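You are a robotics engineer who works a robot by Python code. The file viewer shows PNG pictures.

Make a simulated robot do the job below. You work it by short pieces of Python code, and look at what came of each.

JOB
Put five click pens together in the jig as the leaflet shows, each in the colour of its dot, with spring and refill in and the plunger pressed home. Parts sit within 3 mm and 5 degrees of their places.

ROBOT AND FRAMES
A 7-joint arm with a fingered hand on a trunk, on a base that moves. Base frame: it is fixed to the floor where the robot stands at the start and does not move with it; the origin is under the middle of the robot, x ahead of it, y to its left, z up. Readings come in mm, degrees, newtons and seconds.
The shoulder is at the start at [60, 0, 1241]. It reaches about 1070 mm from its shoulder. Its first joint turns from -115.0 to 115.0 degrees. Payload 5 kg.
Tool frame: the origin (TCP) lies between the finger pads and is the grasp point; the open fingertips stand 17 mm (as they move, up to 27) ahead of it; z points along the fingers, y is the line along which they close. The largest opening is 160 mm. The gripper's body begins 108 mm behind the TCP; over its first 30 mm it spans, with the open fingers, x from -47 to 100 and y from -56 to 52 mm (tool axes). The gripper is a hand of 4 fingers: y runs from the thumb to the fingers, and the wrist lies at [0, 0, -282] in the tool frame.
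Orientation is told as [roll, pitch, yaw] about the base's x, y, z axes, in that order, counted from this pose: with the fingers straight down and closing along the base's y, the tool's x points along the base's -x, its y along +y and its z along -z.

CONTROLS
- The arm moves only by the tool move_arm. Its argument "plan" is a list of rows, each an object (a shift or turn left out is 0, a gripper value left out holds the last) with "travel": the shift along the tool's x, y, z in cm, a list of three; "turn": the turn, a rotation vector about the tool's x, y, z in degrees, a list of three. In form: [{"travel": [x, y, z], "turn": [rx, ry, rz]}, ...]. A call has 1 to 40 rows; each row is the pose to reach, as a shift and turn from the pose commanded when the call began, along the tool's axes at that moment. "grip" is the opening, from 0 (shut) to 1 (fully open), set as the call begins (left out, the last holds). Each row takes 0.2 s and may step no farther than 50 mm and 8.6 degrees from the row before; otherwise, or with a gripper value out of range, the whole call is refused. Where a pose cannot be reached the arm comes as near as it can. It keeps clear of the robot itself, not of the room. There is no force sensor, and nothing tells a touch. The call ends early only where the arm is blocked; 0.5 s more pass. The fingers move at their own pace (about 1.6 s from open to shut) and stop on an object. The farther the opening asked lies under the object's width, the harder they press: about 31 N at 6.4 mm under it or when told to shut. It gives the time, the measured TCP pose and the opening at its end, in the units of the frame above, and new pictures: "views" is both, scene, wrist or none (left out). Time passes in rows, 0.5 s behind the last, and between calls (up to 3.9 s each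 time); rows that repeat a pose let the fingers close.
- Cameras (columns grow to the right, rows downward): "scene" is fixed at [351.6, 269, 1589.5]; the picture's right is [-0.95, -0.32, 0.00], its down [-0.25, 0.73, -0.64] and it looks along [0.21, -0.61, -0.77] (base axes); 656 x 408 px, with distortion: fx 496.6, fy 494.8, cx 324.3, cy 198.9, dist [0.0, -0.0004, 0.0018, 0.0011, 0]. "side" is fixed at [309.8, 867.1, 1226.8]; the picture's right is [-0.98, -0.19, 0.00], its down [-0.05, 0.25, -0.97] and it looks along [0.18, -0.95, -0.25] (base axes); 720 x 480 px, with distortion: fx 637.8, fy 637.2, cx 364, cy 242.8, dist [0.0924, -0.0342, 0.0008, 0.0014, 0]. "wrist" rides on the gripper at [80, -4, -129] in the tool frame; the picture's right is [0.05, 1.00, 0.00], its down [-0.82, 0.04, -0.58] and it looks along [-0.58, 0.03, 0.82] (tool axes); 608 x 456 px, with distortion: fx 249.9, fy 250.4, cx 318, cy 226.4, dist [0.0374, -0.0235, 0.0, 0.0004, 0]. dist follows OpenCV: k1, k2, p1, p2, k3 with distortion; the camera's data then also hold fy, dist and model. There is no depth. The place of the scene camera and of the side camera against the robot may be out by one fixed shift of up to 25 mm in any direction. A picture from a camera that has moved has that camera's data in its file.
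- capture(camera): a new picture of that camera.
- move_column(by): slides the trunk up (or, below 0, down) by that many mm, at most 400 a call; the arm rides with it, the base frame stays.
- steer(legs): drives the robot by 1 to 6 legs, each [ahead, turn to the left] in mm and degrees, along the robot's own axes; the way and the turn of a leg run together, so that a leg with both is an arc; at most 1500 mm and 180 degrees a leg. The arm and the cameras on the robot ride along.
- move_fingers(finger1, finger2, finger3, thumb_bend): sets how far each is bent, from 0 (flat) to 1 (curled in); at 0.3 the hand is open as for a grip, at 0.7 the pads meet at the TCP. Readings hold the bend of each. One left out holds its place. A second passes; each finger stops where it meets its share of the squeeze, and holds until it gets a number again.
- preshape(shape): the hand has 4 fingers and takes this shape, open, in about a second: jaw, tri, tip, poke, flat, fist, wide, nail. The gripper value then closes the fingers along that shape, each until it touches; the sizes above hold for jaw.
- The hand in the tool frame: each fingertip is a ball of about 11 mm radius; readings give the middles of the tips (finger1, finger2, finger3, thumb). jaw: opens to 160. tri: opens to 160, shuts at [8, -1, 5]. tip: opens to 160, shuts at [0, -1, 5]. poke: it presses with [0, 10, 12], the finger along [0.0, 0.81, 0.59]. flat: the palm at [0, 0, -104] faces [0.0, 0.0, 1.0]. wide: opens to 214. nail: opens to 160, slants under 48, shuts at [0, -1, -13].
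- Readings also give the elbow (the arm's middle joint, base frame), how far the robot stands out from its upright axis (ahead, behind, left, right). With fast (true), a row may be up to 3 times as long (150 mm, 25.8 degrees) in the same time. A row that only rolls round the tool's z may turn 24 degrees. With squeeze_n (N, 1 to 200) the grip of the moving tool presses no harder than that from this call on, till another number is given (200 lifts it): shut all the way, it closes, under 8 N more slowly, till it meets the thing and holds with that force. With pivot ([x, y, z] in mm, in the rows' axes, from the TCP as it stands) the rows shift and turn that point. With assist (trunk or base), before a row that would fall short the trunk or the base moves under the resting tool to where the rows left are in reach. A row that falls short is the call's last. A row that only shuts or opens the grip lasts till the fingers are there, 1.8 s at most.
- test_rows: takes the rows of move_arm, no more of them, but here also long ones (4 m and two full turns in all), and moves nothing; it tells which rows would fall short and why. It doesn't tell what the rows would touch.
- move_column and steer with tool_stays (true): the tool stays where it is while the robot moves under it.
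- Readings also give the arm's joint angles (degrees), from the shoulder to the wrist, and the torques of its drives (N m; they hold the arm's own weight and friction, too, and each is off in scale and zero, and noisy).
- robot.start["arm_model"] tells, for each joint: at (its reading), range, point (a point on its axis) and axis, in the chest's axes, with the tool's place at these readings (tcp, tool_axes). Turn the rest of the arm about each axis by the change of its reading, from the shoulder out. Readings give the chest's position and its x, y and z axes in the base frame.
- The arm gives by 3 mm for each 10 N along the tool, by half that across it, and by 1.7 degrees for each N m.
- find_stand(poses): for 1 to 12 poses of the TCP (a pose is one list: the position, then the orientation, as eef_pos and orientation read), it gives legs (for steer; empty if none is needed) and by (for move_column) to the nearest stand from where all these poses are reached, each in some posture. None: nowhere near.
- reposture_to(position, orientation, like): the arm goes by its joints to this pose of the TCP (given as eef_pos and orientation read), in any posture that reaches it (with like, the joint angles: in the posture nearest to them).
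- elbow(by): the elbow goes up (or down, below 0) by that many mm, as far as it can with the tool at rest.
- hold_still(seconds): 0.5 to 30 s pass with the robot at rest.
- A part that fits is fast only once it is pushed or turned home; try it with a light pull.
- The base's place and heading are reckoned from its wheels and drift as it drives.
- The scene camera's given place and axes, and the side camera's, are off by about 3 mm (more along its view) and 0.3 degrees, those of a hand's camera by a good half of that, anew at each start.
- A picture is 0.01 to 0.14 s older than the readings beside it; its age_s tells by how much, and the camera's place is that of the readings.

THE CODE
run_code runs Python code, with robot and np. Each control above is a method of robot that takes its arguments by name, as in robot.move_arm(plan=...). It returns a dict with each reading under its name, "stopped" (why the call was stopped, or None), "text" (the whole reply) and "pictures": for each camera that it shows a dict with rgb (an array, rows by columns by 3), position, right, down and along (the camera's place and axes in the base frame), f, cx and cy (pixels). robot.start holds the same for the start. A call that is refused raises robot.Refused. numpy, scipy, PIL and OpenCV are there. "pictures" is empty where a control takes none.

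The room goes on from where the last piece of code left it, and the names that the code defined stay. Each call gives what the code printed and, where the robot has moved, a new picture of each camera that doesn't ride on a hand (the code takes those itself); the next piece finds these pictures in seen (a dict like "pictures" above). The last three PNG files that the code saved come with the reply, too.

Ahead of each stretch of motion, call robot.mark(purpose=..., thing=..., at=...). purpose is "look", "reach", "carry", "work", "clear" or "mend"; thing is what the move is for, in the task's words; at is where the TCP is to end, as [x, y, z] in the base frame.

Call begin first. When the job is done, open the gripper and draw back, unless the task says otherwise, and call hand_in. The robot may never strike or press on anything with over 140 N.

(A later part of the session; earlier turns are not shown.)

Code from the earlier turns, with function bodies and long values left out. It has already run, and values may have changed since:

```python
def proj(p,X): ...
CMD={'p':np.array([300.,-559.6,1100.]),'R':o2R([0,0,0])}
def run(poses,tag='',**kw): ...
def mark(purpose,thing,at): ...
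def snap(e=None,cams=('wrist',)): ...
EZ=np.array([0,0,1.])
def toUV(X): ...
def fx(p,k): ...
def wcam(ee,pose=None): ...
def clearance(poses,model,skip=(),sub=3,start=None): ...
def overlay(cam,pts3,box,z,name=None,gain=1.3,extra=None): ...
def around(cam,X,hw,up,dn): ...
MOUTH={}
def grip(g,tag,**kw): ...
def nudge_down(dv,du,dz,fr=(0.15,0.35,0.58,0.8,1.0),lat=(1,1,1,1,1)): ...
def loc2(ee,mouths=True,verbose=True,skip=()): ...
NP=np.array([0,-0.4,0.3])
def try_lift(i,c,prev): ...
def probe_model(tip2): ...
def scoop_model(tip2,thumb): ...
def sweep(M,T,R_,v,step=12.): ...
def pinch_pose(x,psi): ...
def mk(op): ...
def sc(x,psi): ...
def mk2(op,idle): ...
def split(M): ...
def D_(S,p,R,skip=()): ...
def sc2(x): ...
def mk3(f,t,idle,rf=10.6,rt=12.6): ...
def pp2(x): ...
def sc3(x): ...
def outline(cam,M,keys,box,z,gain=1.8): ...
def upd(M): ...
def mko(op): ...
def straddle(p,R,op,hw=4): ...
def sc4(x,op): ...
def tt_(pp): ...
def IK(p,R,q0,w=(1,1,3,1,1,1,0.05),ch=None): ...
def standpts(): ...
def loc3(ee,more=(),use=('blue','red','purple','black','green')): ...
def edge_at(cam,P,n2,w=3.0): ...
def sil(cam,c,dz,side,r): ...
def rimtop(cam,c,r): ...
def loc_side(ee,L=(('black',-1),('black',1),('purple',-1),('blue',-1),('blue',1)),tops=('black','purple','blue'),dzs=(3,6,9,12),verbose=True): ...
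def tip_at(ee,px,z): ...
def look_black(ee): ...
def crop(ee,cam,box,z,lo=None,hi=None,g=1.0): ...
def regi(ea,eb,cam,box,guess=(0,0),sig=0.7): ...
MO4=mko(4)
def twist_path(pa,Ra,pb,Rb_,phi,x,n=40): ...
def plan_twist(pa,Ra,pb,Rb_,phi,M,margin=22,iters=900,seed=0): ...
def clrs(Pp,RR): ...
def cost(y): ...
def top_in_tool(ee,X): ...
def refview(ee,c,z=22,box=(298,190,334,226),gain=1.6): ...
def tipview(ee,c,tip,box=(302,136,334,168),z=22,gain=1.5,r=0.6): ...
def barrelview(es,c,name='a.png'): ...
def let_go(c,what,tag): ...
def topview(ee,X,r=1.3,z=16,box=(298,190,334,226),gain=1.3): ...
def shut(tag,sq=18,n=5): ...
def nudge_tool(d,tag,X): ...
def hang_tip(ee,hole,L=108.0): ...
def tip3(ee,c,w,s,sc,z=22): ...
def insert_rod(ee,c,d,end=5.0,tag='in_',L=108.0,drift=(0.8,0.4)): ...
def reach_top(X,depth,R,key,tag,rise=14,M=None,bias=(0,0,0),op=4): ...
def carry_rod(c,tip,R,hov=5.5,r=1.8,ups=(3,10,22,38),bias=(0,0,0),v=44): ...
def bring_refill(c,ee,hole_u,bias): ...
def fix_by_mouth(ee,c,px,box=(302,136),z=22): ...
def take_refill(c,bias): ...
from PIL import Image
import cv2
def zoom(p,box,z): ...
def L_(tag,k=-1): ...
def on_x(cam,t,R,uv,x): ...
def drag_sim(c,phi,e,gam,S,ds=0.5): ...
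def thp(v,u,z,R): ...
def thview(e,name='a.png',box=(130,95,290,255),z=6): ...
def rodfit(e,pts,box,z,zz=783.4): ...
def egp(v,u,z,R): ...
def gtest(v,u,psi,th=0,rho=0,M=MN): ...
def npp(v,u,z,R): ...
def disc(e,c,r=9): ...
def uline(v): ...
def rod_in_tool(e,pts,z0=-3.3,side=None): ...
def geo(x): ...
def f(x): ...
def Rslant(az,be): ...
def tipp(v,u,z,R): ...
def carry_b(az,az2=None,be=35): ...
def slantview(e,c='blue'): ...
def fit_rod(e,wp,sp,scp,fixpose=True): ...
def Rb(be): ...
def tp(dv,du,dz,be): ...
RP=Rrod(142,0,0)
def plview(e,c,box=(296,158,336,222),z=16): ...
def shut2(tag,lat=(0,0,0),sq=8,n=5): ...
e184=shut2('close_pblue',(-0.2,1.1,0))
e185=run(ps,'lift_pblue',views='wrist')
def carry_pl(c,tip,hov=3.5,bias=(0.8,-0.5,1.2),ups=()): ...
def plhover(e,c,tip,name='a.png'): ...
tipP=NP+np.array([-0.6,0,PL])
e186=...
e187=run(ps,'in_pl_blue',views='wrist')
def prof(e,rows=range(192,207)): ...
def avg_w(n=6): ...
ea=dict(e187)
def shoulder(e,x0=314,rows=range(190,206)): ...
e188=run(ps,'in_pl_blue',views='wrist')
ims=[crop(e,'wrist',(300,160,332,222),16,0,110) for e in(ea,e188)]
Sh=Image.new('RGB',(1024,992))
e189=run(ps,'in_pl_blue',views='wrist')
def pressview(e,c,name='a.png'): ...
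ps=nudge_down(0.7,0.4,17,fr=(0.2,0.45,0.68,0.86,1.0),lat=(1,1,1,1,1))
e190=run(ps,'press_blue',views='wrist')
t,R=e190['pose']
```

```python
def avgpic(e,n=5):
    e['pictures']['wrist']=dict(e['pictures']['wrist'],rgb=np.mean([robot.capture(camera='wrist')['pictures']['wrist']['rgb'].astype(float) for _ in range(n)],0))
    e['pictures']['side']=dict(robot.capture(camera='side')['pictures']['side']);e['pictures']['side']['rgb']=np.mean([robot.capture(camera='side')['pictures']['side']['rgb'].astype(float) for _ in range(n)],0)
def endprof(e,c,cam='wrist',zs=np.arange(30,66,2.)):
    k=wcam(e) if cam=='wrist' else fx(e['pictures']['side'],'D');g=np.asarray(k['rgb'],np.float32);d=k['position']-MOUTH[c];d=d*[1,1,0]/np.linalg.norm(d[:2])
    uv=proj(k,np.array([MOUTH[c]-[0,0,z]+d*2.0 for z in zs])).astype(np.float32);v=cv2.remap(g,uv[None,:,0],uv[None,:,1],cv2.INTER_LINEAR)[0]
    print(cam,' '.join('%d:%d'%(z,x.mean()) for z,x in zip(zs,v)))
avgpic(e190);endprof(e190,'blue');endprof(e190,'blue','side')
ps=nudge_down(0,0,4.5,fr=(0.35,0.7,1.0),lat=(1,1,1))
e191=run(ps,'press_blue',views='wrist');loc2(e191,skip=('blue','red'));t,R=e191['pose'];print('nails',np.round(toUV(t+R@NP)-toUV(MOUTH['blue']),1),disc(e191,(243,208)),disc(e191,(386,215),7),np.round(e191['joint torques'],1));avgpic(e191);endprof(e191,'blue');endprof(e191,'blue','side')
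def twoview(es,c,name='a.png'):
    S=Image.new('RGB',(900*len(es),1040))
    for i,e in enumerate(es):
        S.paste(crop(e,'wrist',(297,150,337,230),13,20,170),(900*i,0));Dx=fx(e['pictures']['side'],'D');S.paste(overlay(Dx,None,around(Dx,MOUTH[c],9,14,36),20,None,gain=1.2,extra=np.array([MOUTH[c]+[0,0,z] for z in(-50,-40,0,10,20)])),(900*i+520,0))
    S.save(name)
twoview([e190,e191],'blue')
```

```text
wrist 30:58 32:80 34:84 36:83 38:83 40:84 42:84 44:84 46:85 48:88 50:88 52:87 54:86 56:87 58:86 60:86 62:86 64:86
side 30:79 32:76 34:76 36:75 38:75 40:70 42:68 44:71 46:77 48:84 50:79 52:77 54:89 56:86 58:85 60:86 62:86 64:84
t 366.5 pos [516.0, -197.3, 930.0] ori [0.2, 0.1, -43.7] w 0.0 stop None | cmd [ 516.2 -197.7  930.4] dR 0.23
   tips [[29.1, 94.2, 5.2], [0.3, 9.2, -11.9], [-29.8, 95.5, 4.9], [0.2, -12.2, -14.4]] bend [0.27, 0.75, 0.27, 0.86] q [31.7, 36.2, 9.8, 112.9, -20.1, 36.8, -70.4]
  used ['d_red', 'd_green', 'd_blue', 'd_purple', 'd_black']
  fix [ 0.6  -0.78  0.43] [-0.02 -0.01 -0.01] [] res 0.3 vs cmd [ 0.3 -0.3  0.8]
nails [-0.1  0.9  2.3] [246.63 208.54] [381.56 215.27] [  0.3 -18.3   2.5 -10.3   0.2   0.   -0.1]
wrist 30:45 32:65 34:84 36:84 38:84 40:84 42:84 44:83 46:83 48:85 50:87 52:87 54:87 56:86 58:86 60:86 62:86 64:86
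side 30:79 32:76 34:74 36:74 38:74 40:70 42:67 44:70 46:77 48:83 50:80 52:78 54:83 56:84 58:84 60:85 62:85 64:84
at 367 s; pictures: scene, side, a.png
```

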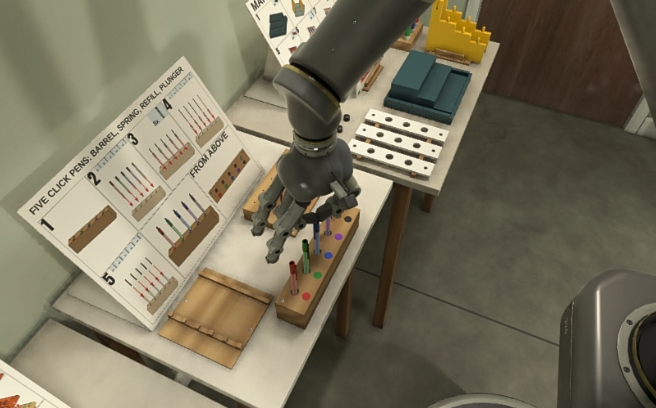

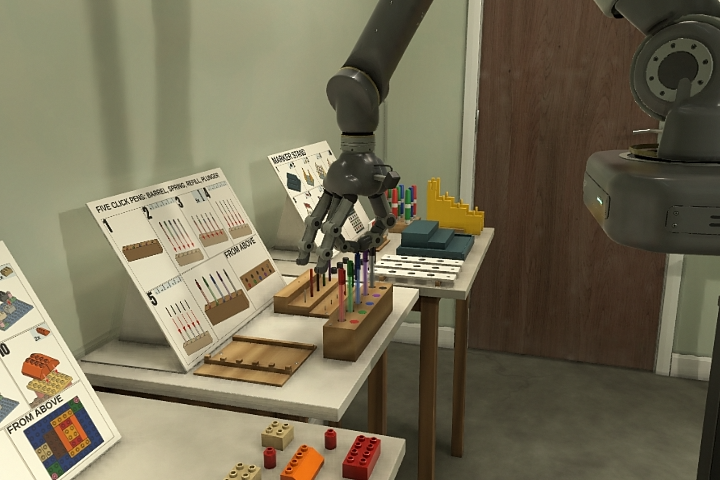

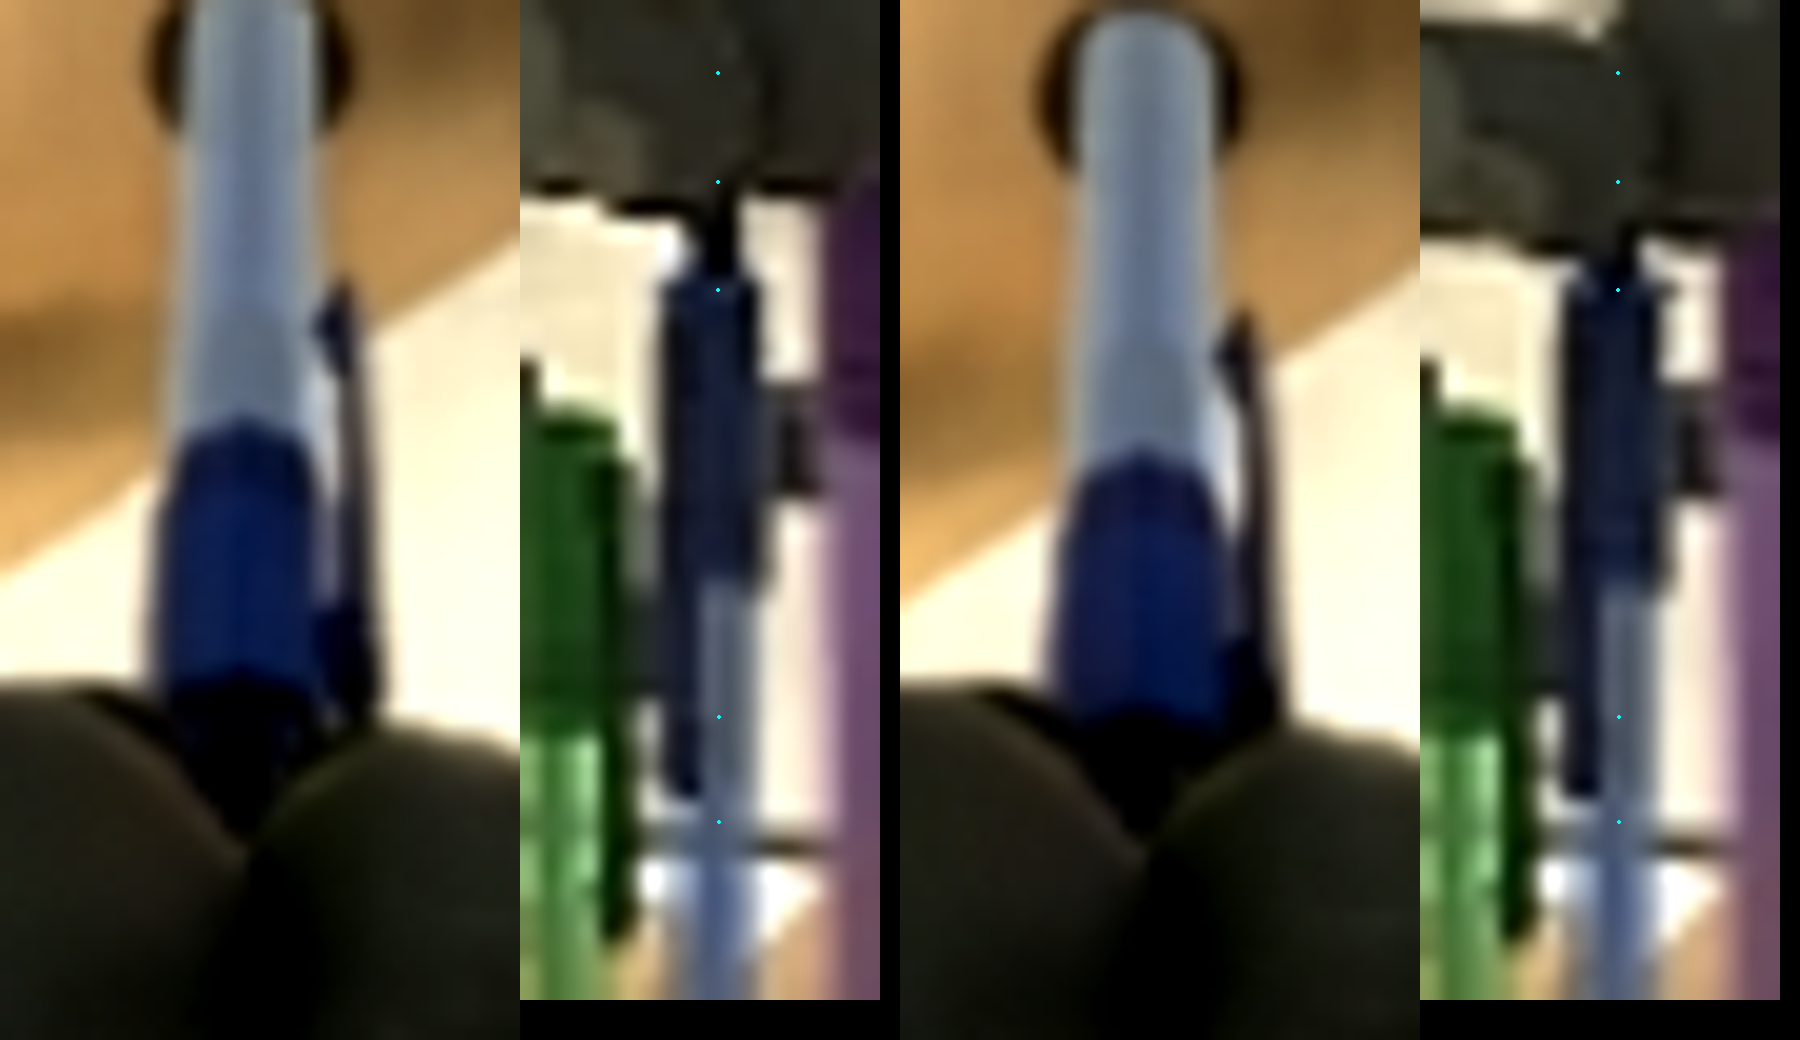

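```python
ps=nudge_down(0,0,-8.5,fr=(0.25,0.5,0.78,1.0),lat=(1,1,1,1))
e192=run(ps,'pull_blue',views='wrist');loc2(e192,skip=('blue','red'));t,R=e192['pose'];print('nails',np.round(toUV(t+R@NP)-toUV(MOUTH['blue']),1),disc(e192,(243,208)),disc(e192,(386,215),7),np.round(e192['joint torques'],1));avgpic(e192);endprof(e192,'blue');endprof(e192,'blue','side');twoview([e191,e192],'blue')
```

```text
t 367.8 pos [515.4, -197.9, 939.4] ori [0.2, 0.1, -43.7] w 0.0 stop None | cmd [ 516.2 -197.7  938.9] dR 0.23
   tips [[29.1, 94.2, 5.2], [0.3, 9.2, -11.9], [-29.8, 95.5, 4.9], [0.2, -12.2, -14.4]] bend [0.27, 0.75, 0.27, 0.86] q [32.1, 35.1, 10.1, 112.9, -20.2, 38.0, -71.1]
  used ['jig_screw', 'd_red', 'd_green', 'd_blue', 'd_purple', 'd_black']
  fix [ 0.94 -1.39  0.41] [-0.01 -0.02 -0.05] [] res 0.6 vs cmd [ 0.4 -1.7  1. ]
nails [-0.1 -0.6 11. ] [246.67 208.55] [381.55 215.28] [  0.1 -18.7   3.  -11.4   0.3  -0.   -0.2]
wrist 30:59 32:81 34:82 36:82 38:83 40:85 42:86 44:86 46:86 48:86 50:86 52:87 54:87 56:87 58:87 60:87 62:87 64:87
side 30:76 32:74 34:74 36:74 38:73 40:71 42:72 44:81 46:86 48:87 50:82 52:79 54:88 56:87 58:86 60:86 62:86 64:84
at 368 s; pictures: scene, side, a.png
```

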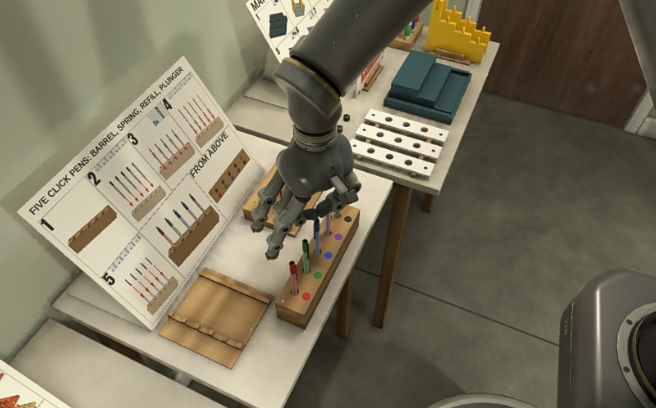

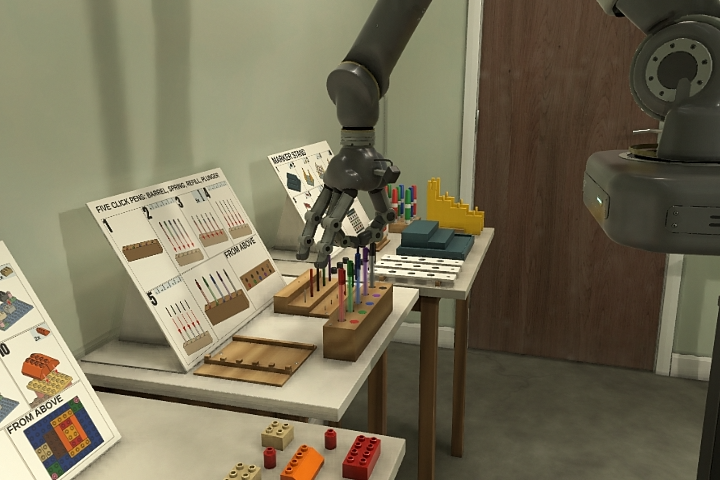

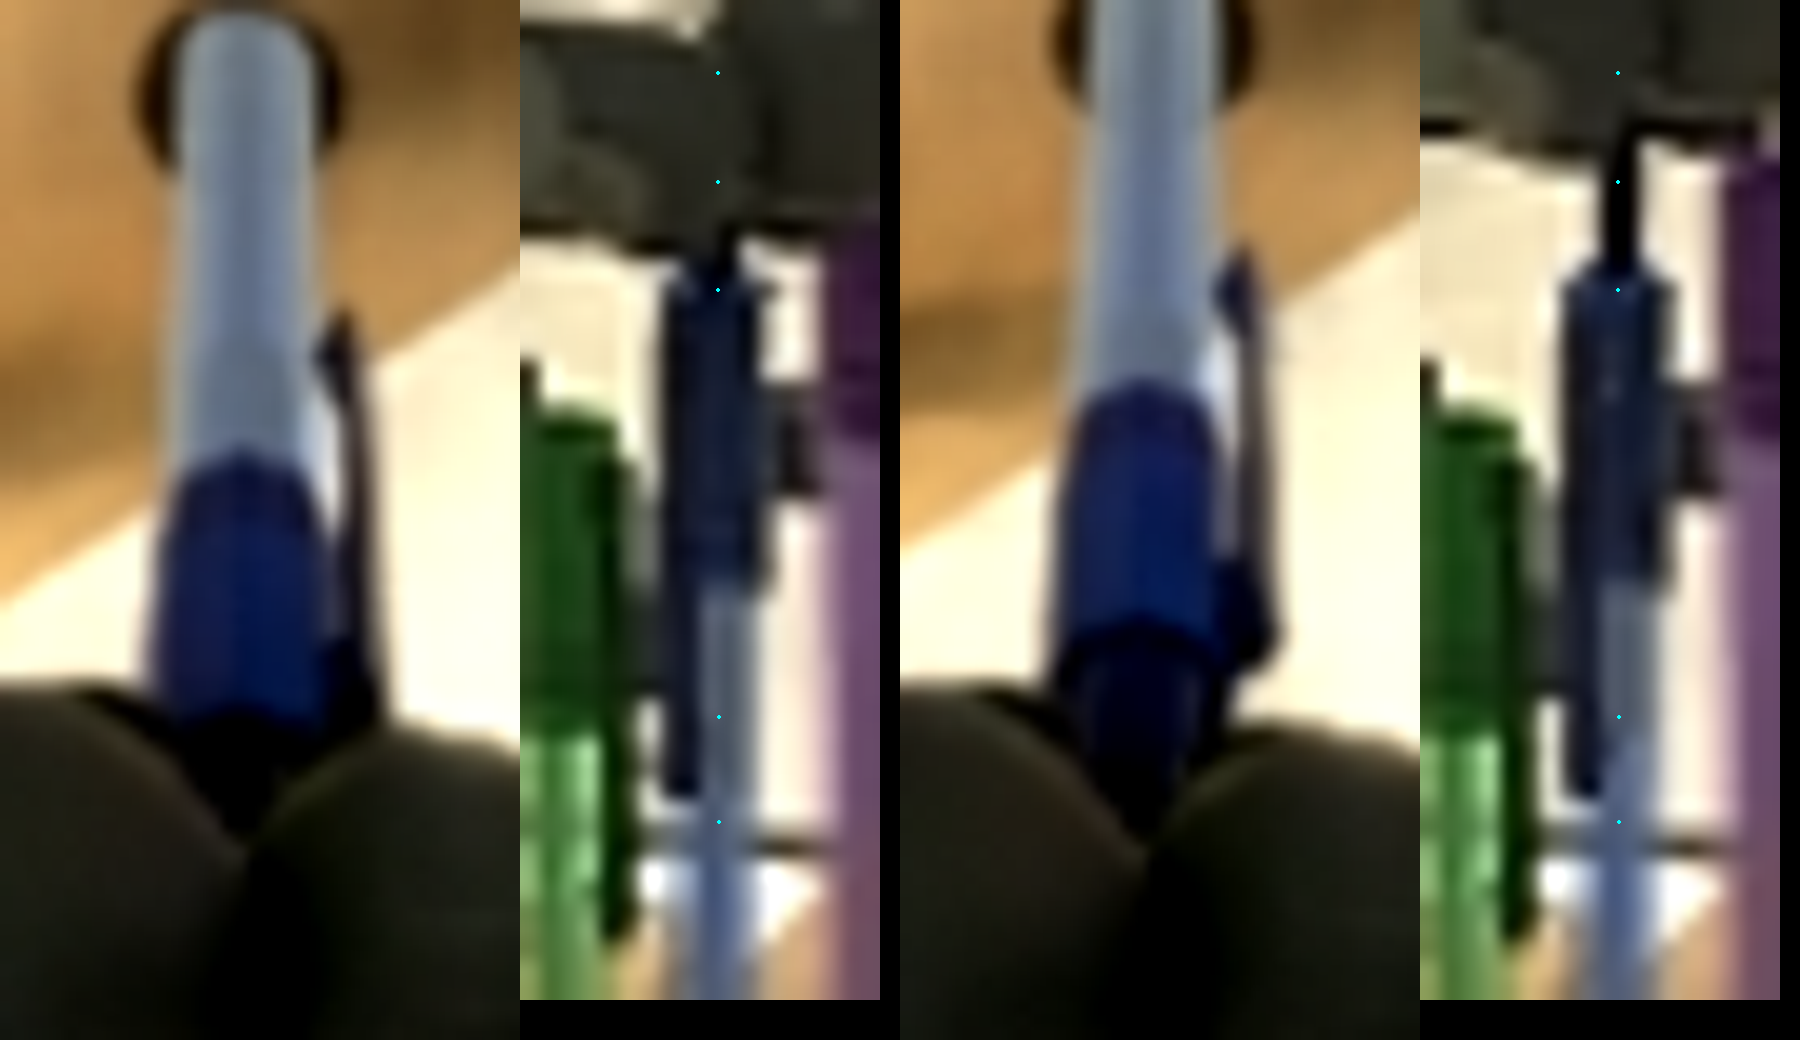

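```python
e193=grip(4/160,'rel_pblue',views='wrist');loc2(e193,skip=('blue','red'));avgpic(e193);endprof(e193,'blue');endprof(e193,'blue','side');twoview([e192,e193],'blue')
```

```text
t 369.1 pos [515.5, -197.8, 939.3] ori [0.2, 0.1, -43.7] w 4.4 stop None | cmd [ 516.2 -197.7  938.9] dR 0.23
   tips [[30.5, 122.5, -13.1], [-0.1, 11.5, -11.5], [-30.1, 121.6, -13.5], [0.3, -14.2, -13.7]] bend [0.04, 0.73, 0.03, 0.86] q [32.1, 35.1, 10.1, 112.9, -20.2, 38.0, -71.1]
  used ['d_red', 'd_green', 'd_blue', 'd_purple', 'd_black']
  fix [ 1.05 -1.34  0.52] [-0.02 -0.02 -0.04] [] res 0.4 vs cmd [ 0.6 -1.6  1. ]
wrist 30:34 32:49 34:74 36:84 38:84 40:84 42:85 44:84 46:84 48:86 50:88 52:89 54:88 56:89 58:89 60:89 62:89 64:89
side 30:76 32:73 34:73 36:73 38:73 40:70 42:64 44:69 46:74 48:83 50:79 52:77 54:85 56:84 58:84 60:85 62:85 64:84
at 369 s; pictures: scene, side, a.png
```

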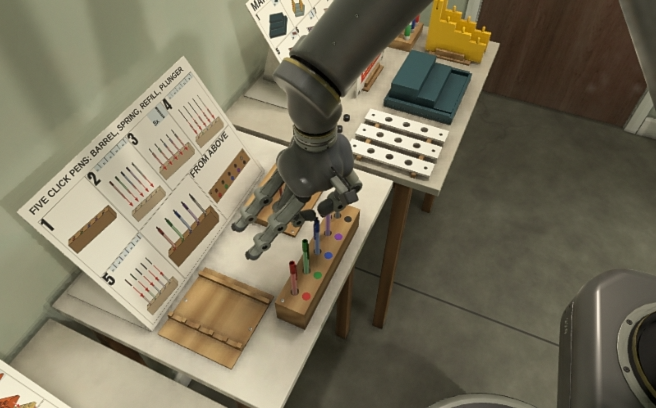

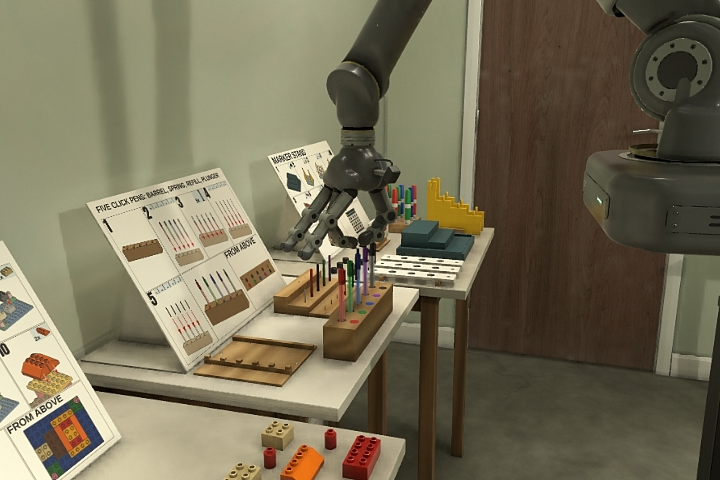

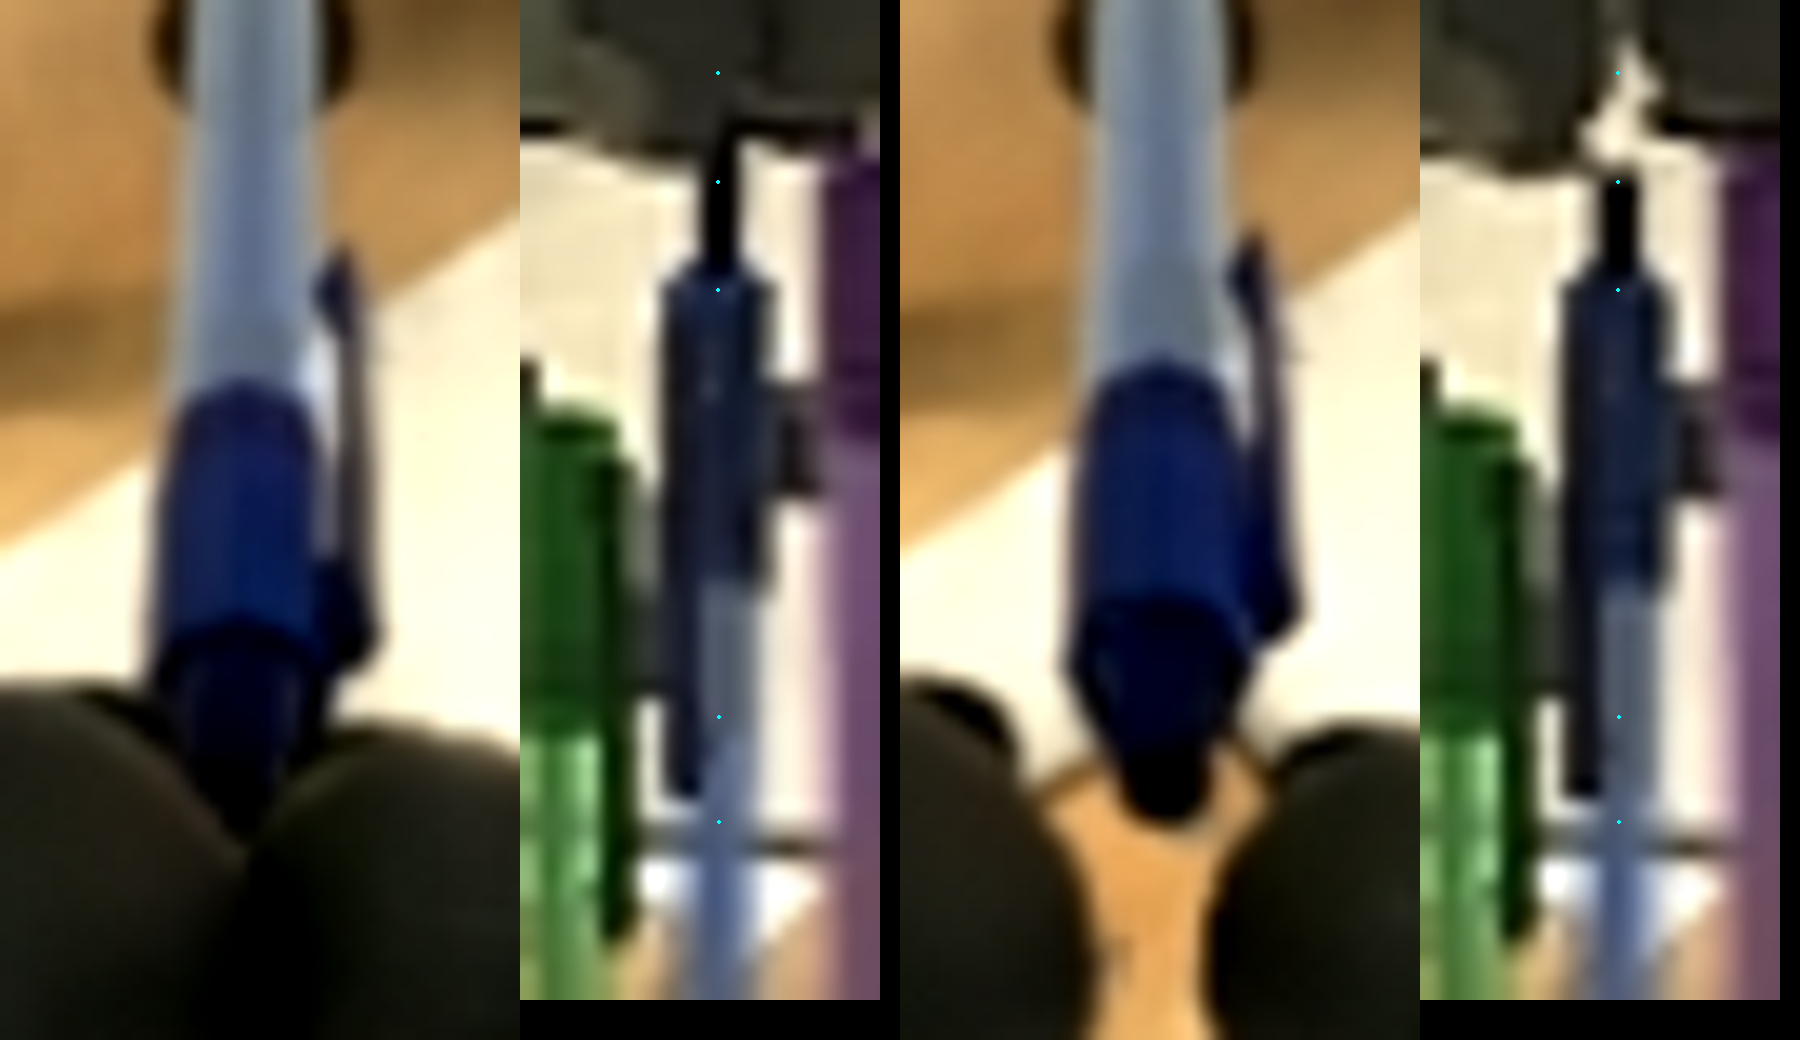

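```python
t,R=e193['pose'];o=R.T@(MOUTH['blue']-t)-NP;print(np.round(o,1));p0=CMD['p'].copy()
lat=RP@np.array([o[0],o[1]+13,0]);dz=o[2]-3.5
ps=[(p0+lat*l+EZ*z,RP) for l,z in((0.25,1.5),(0.75,2),(1,0.5),(1,-2.5),(1,-dz*0.68),(1,-dz))]
clearance(ps,MO4,skip=('b_blue','clip_blue'))
mark('work','blue plunger',ps[-1][0]);e194=run(ps,'press_blue',views='wrist');loc2(e194,skip=('blue','red'));t,R=e194['pose'];print('nails',np.round(toUV(t+R@NP)-toUV(MOUTH['blue']),1),disc(e193,(240,208)),disc(e194,(240,208)),np.round(e193['joint torques'],1),np.round(e194['joint torques'],1));avgpic(e194);endprof(e194,'blue');endprof(e194,'blue','side')
def twoview(es,c,name='a.png',x0=277):
    S=Image.new('RGB',(940*len(es),1000))
    for i,e in enumerate(es):
        S.paste(crop(e,'wrist',(x0,150,x0+55,240),10,10,170),(940*i,0));Dx=fx(e['pictures']['side'],'D');S.paste(overlay(Dx,None,around(Dx,MOUTH[c],9,14,36),20,None,gain=1.2,extra=np.array([MOUTH[c]+[0,0,z] for z in(-50,-40,0,10,20)])),(940*i+560,0))
    S.save(name)
twoview([e193,e194],'blue')
```

```text
[ 0.4  0.2 11. ]
  clear: [('f2-clip_green', 14.3, 5), ('f2-b_green', 16.6, 5), ('th-clip_purple', 18.7, 5), ('th-b_purple', 20.9, 5), ('th-clip_green', 28.5, 5), ('th-b_green', 31.1, 5)]
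t 370.9 pos [525.4, -188.6, 932.6] ori [0.2, 0.1, -43.7] w 4.4 stop None | cmd [ 525.1 -187.8  931.4] dR 0.23
   tips [[29.9, 124.5, -15.6], [-0.1, 11.5, -11.5], [-29.5, 123.8, -14.1], [0.3, -14.2, -13.7]] bend [0.01, 0.73, 0.02, 0.86] q [30.4, 36.4, 9.8, 111.9, -20.3, 37.6, -69.4]
  used ['jig_screw', 'd_red', 'd_green', 'd_blue', 'd_purple', 'd_black']
  fix [ 0.32 -0.63  0.48] [-0.01 -0.01 -0.07] [] res 1.2 vs cmd [ 0.6 -1.9  1.7]
nails [8.  9.9 4.2] [241.28 208.36] [241.37 208.39] [ -0.  -18.7   1.2 -10.3   0.3  -0.1   0. ] [ -0.6 -18.    2.  -11.    0.2  -0.    0. ]
wrist 30:42 32:60 34:85 36:88 38:86 40:87 42:88 44:87 46:88 48:91 50:94 52:95 54:95 56:95 58:93 60:93 62:93 64:93
side 30:78 32:76 34:76 36:76 38:77 40:76 42:73 44:76 46:77 48:84 50:80 52:78 54:87 56:87 58:87 60:88 62:88 64:85
at 371 s; pictures: scene, side, a.png
```

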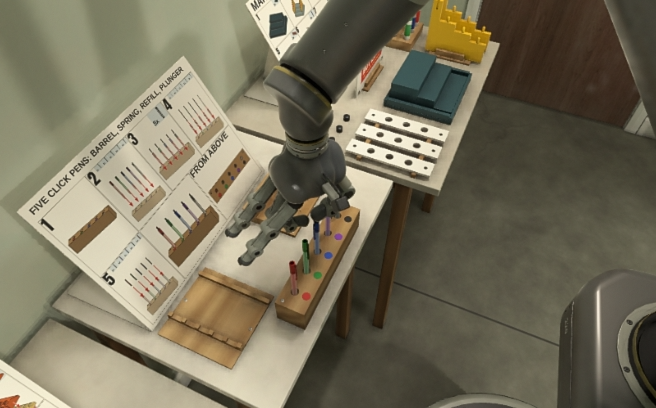

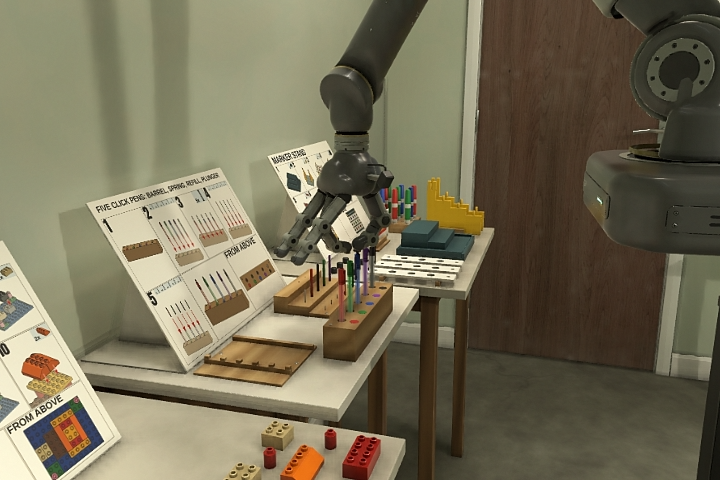

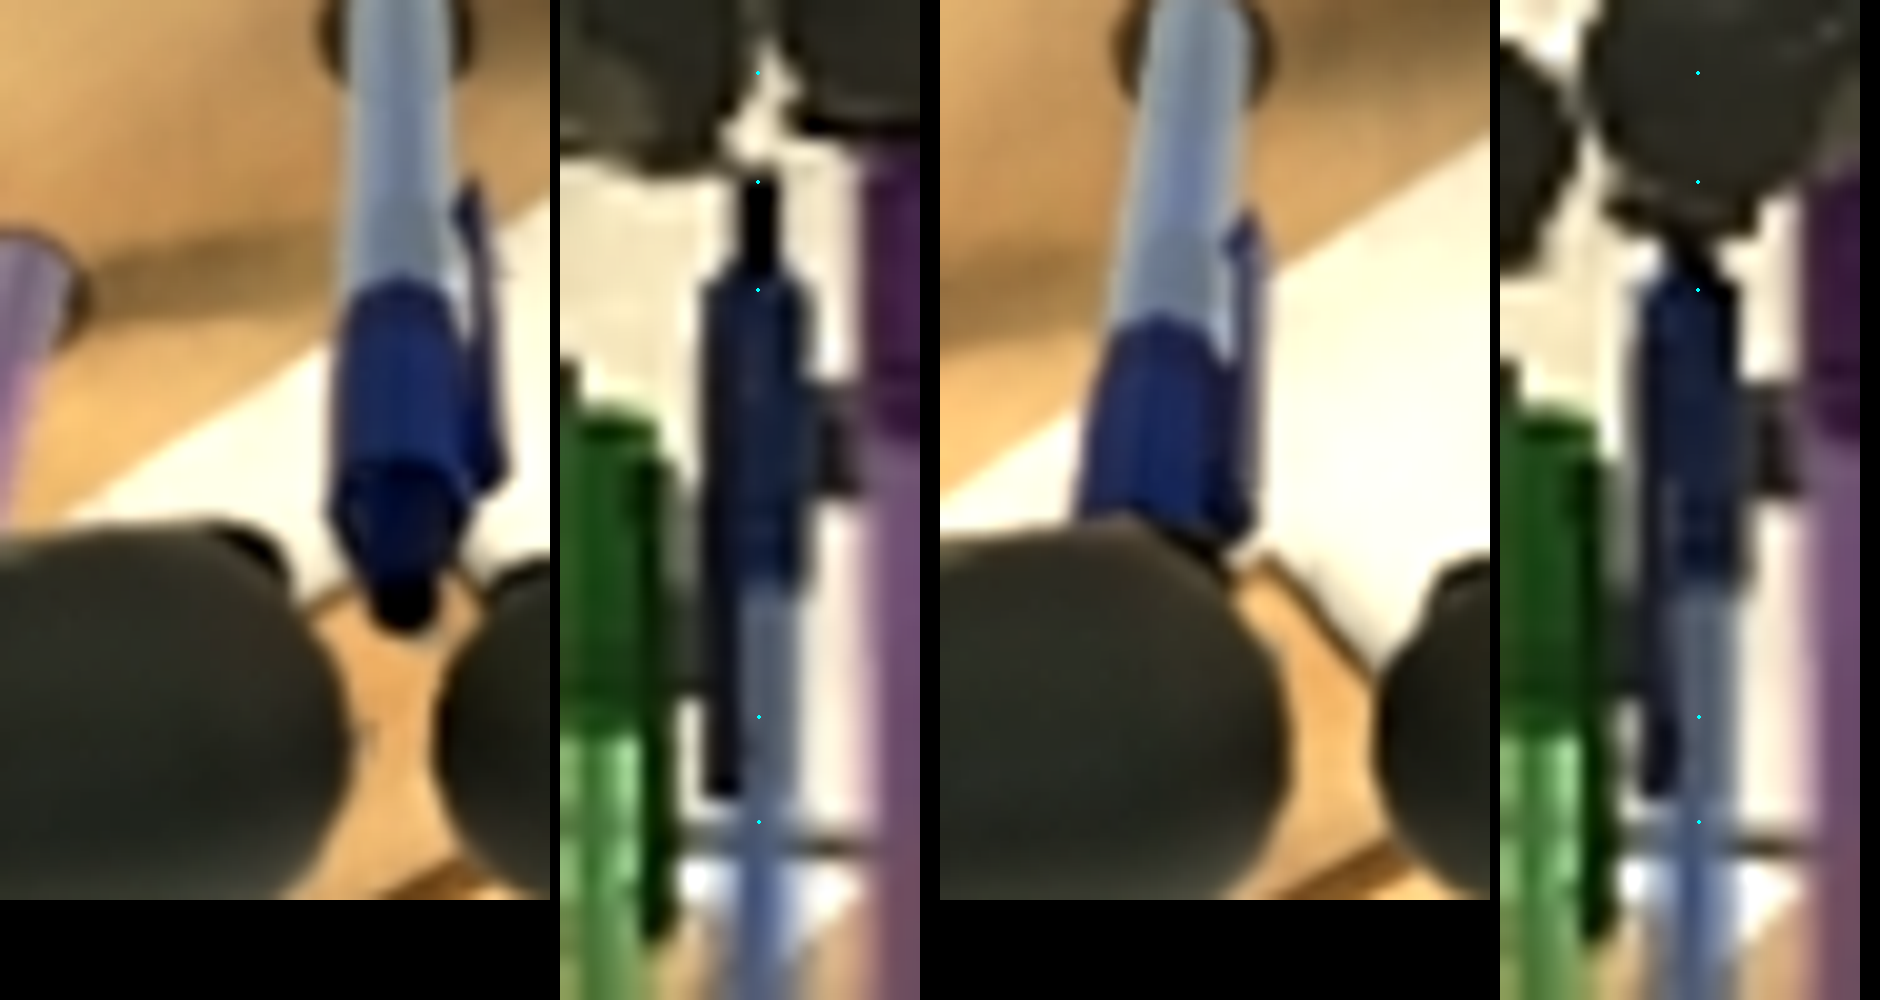

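```python
def thumbshift(e0,e1,box=(280,198,316,240)):
    a=e0['pictures']['wrist']['rgb'].mean(2).astype(np.float32);b=e1['pictures']['wrist']['rgb'].mean(2).astype(np.float32);out=[]
    for g in(a,b):
        row=g[222:227,300:322].mean(0);lo,hi=row[:4].mean(),row[13:18].max();xe=300+np.clip((hi-row[:17])/(hi-lo),0,1).sum()
        col=g[228:245,290:297].mean(1);lo,hi=col[:3].mean(),col[-2:].mean();ye=228+np.clip((hi-col)/(hi-lo),0,1).sum();out.append((round(float(xe),2),round(float(ye),2)))
    return out
ps=nudge_down(0,0,3.5,fr=(0.5,1.0),lat=(1,1))
e195=run(ps,'press_blue',views='wrist');loc2(e195,skip=('blue','red'));t,R=e195['pose'];print('nails',np.round(toUV(t+R@NP)-toUV(MOUTH['blue']),1),disc(e194,(240,208)),disc(e195,(240,208)),np.round(e195['joint torques'],1));avgpic(e195);endprof(e195,'blue');endprof(e195,'blue','side');print(thumbshift(e193,e194),thumbshift(e193,e195))
twoview([e194,e195],'blue')
```

```text
t 371.8 pos [524.3, -187.9, 928.9] ori [0.1, 0.0, -43.7] w 4.6 stop None | cmd [ 525.1 -187.8  927.9] dR 0.11
   tips [[29.9, 124.5, -15.6], [-0.1, 11.5, -11.5], [-29.5, 123.8, -14.1], [0.2, -14.0, -15.2]] bend [0.01, 0.73, 0.02, 0.86] q [30.2, 36.7, 9.7, 111.9, -20.3, 37.2, -69.1]
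  used ['jig_screw', 'd_red', 'd_green', 'd_blue', 'd_purple', 'd_black']
  fix [ 1.29 -0.82  1.17] [-0.01 -0.02 -0.1 ] [] res 0.8 vs cmd [ 0.7 -1.2  2.2]
nails [ 8.1 10.6  1.2] [241.36 208.38] [241.91 208.55] [  0.9 -17.    1.4 -10.4   0.3   0.   -0. ]
wrist 30:50 32:72 34:90 36:91 38:89 40:89 42:89 44:89 46:91 48:95 50:98 52:98 54:98 56:97 58:98 60:97 62:97 64:96
side 30:83 32:81 34:80 36:80 38:79 40:80 42:81 44:80 46:79 48:90 50:83 52:77 54:91 56:93 58:90 60:89 62:89 64:85
[(312.81, 239.3), (312.4, 239.93)] [(312.81, 239.3), (312.92, 239.94)]
at 372 s; pictures: scene, side, a.png
```

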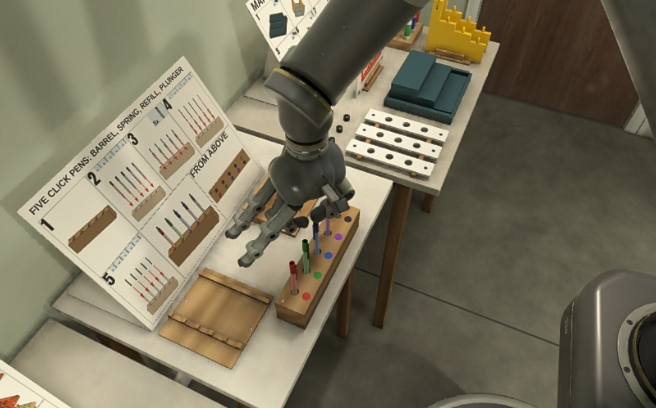

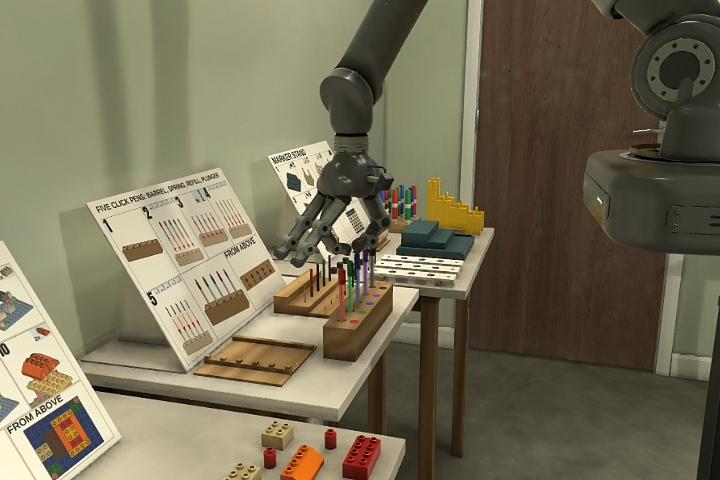

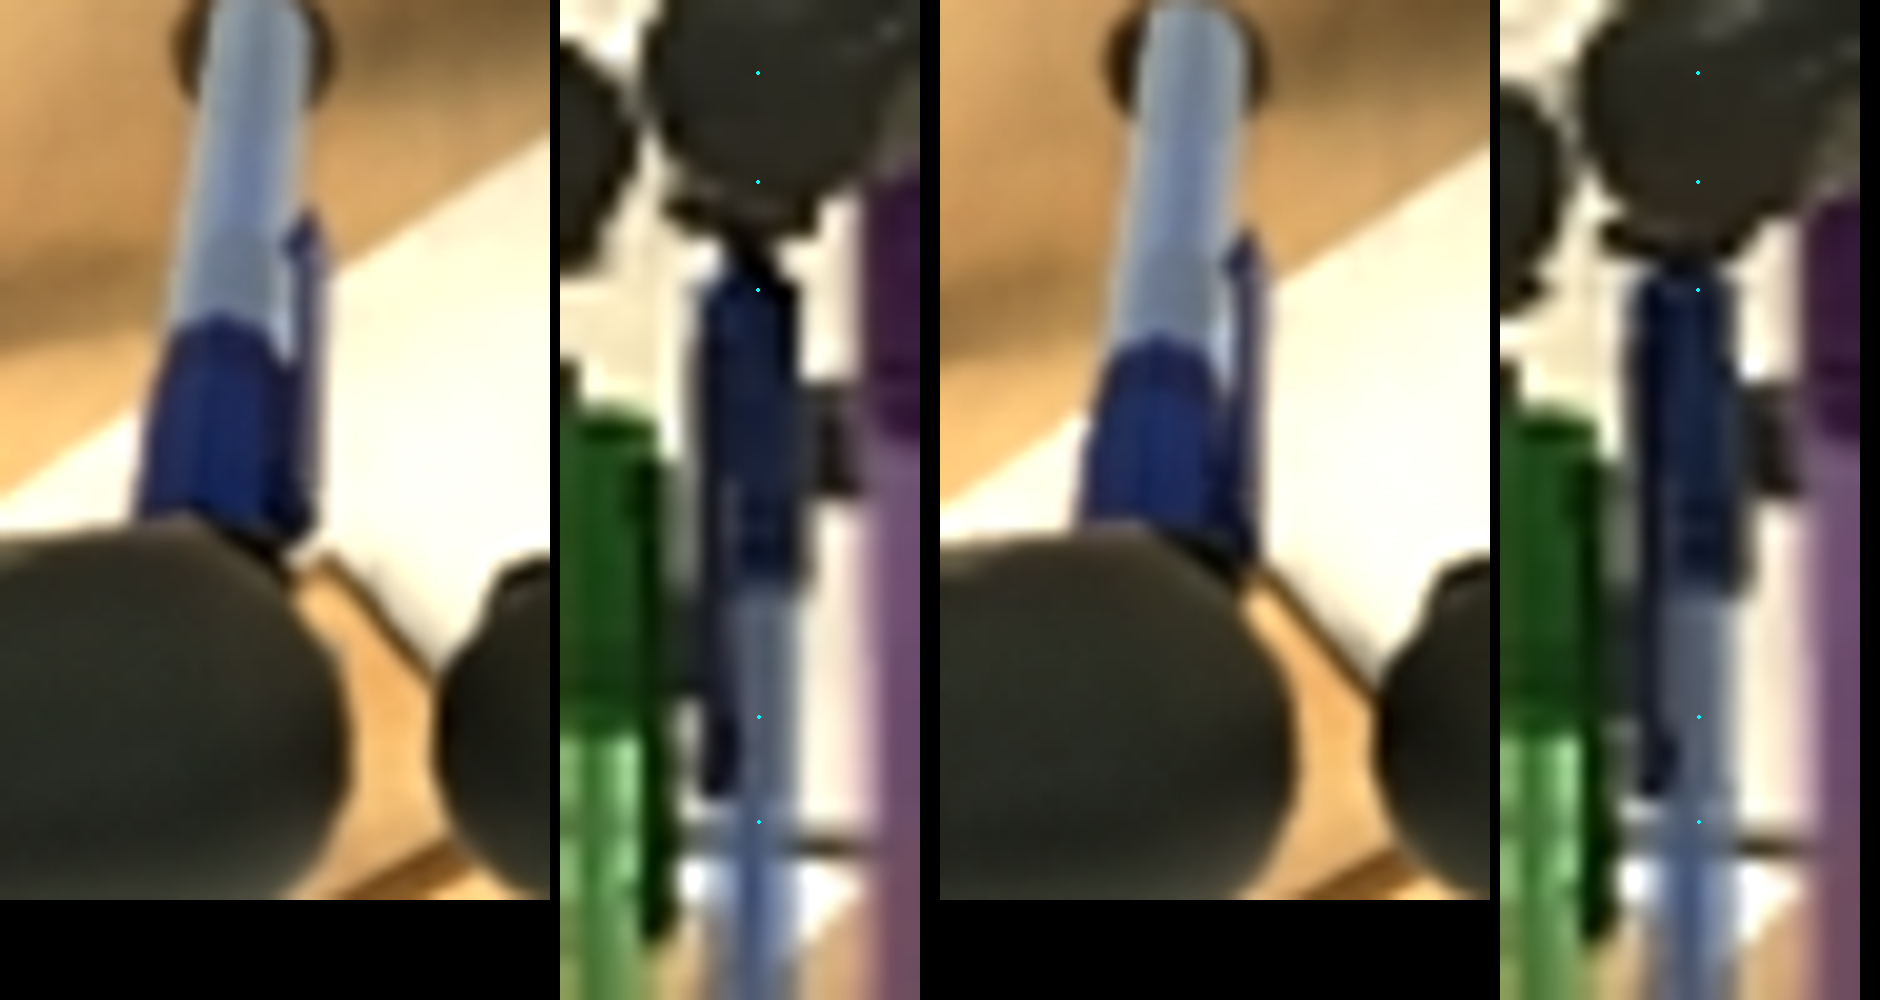

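```python
ps=nudge_down(0,0,3.2,fr=(0.5,1.0),lat=(1,1))
e196=run(ps,'press_blue',views='wrist');loc2(e196,skip=('blue','red'));t,R=e196['pose'];print('nails',np.round(toUV(t+R@NP)-toUV(MOUTH['blue']),1),disc(e195,(240,208)),disc(e196,(240,208)),np.round(e196['joint torques'],1));avgpic(e196);endprof(e196,'blue');endprof(e196,'blue','side')
twoview([e195,e196],'blue')
```

```text
t 372.4 pos [525.8, -187.6, 928.4] ori [0.1, 0.0, -43.7] w 4.7 stop None | cmd [ 525.1 -187.8  924.7] dR 0.11
   tips [[29.9, 124.5, -15.6], [-0.1, 11.5, -11.5], [-29.5, 123.8, -14.1], [0.2, -14.0, -15.2]] bend [0.01, 0.73, 0.02, 0.86] q [30.1, 36.9, 9.6, 111.8, -20.4, 37.1, -69.0]
  used ['jig_screw', 'd_red', 'd_green', 'd_blue', 'd_purple', 'd_black']
  fix [ 1.2  -1.2   0.23] [-0.01 -0.02 -0.05] [] res 0.4 vs cmd [ 1.1 -1.4  4.3]
nails [ 8.4 10.4  0.1] [241.91 208.55] [242.6 208.5] [ -0.6 -15.    2.6  -8.9   0.3  -0.    0.2]
wrist 30:53 32:74 34:89 36:91 38:88 40:88 42:88 44:87 46:88 48:92 50:95 52:97 54:97 56:97 58:98 60:98 62:97 64:96
side 30:82 32:79 34:79 36:78 38:78 40:79 42:79 44:78 46:76 48:88 50:82 52:77 54:93 56:94 58:90 60:90 62:90 64:86
at 372 s; pictures: scene, side, a.png
```

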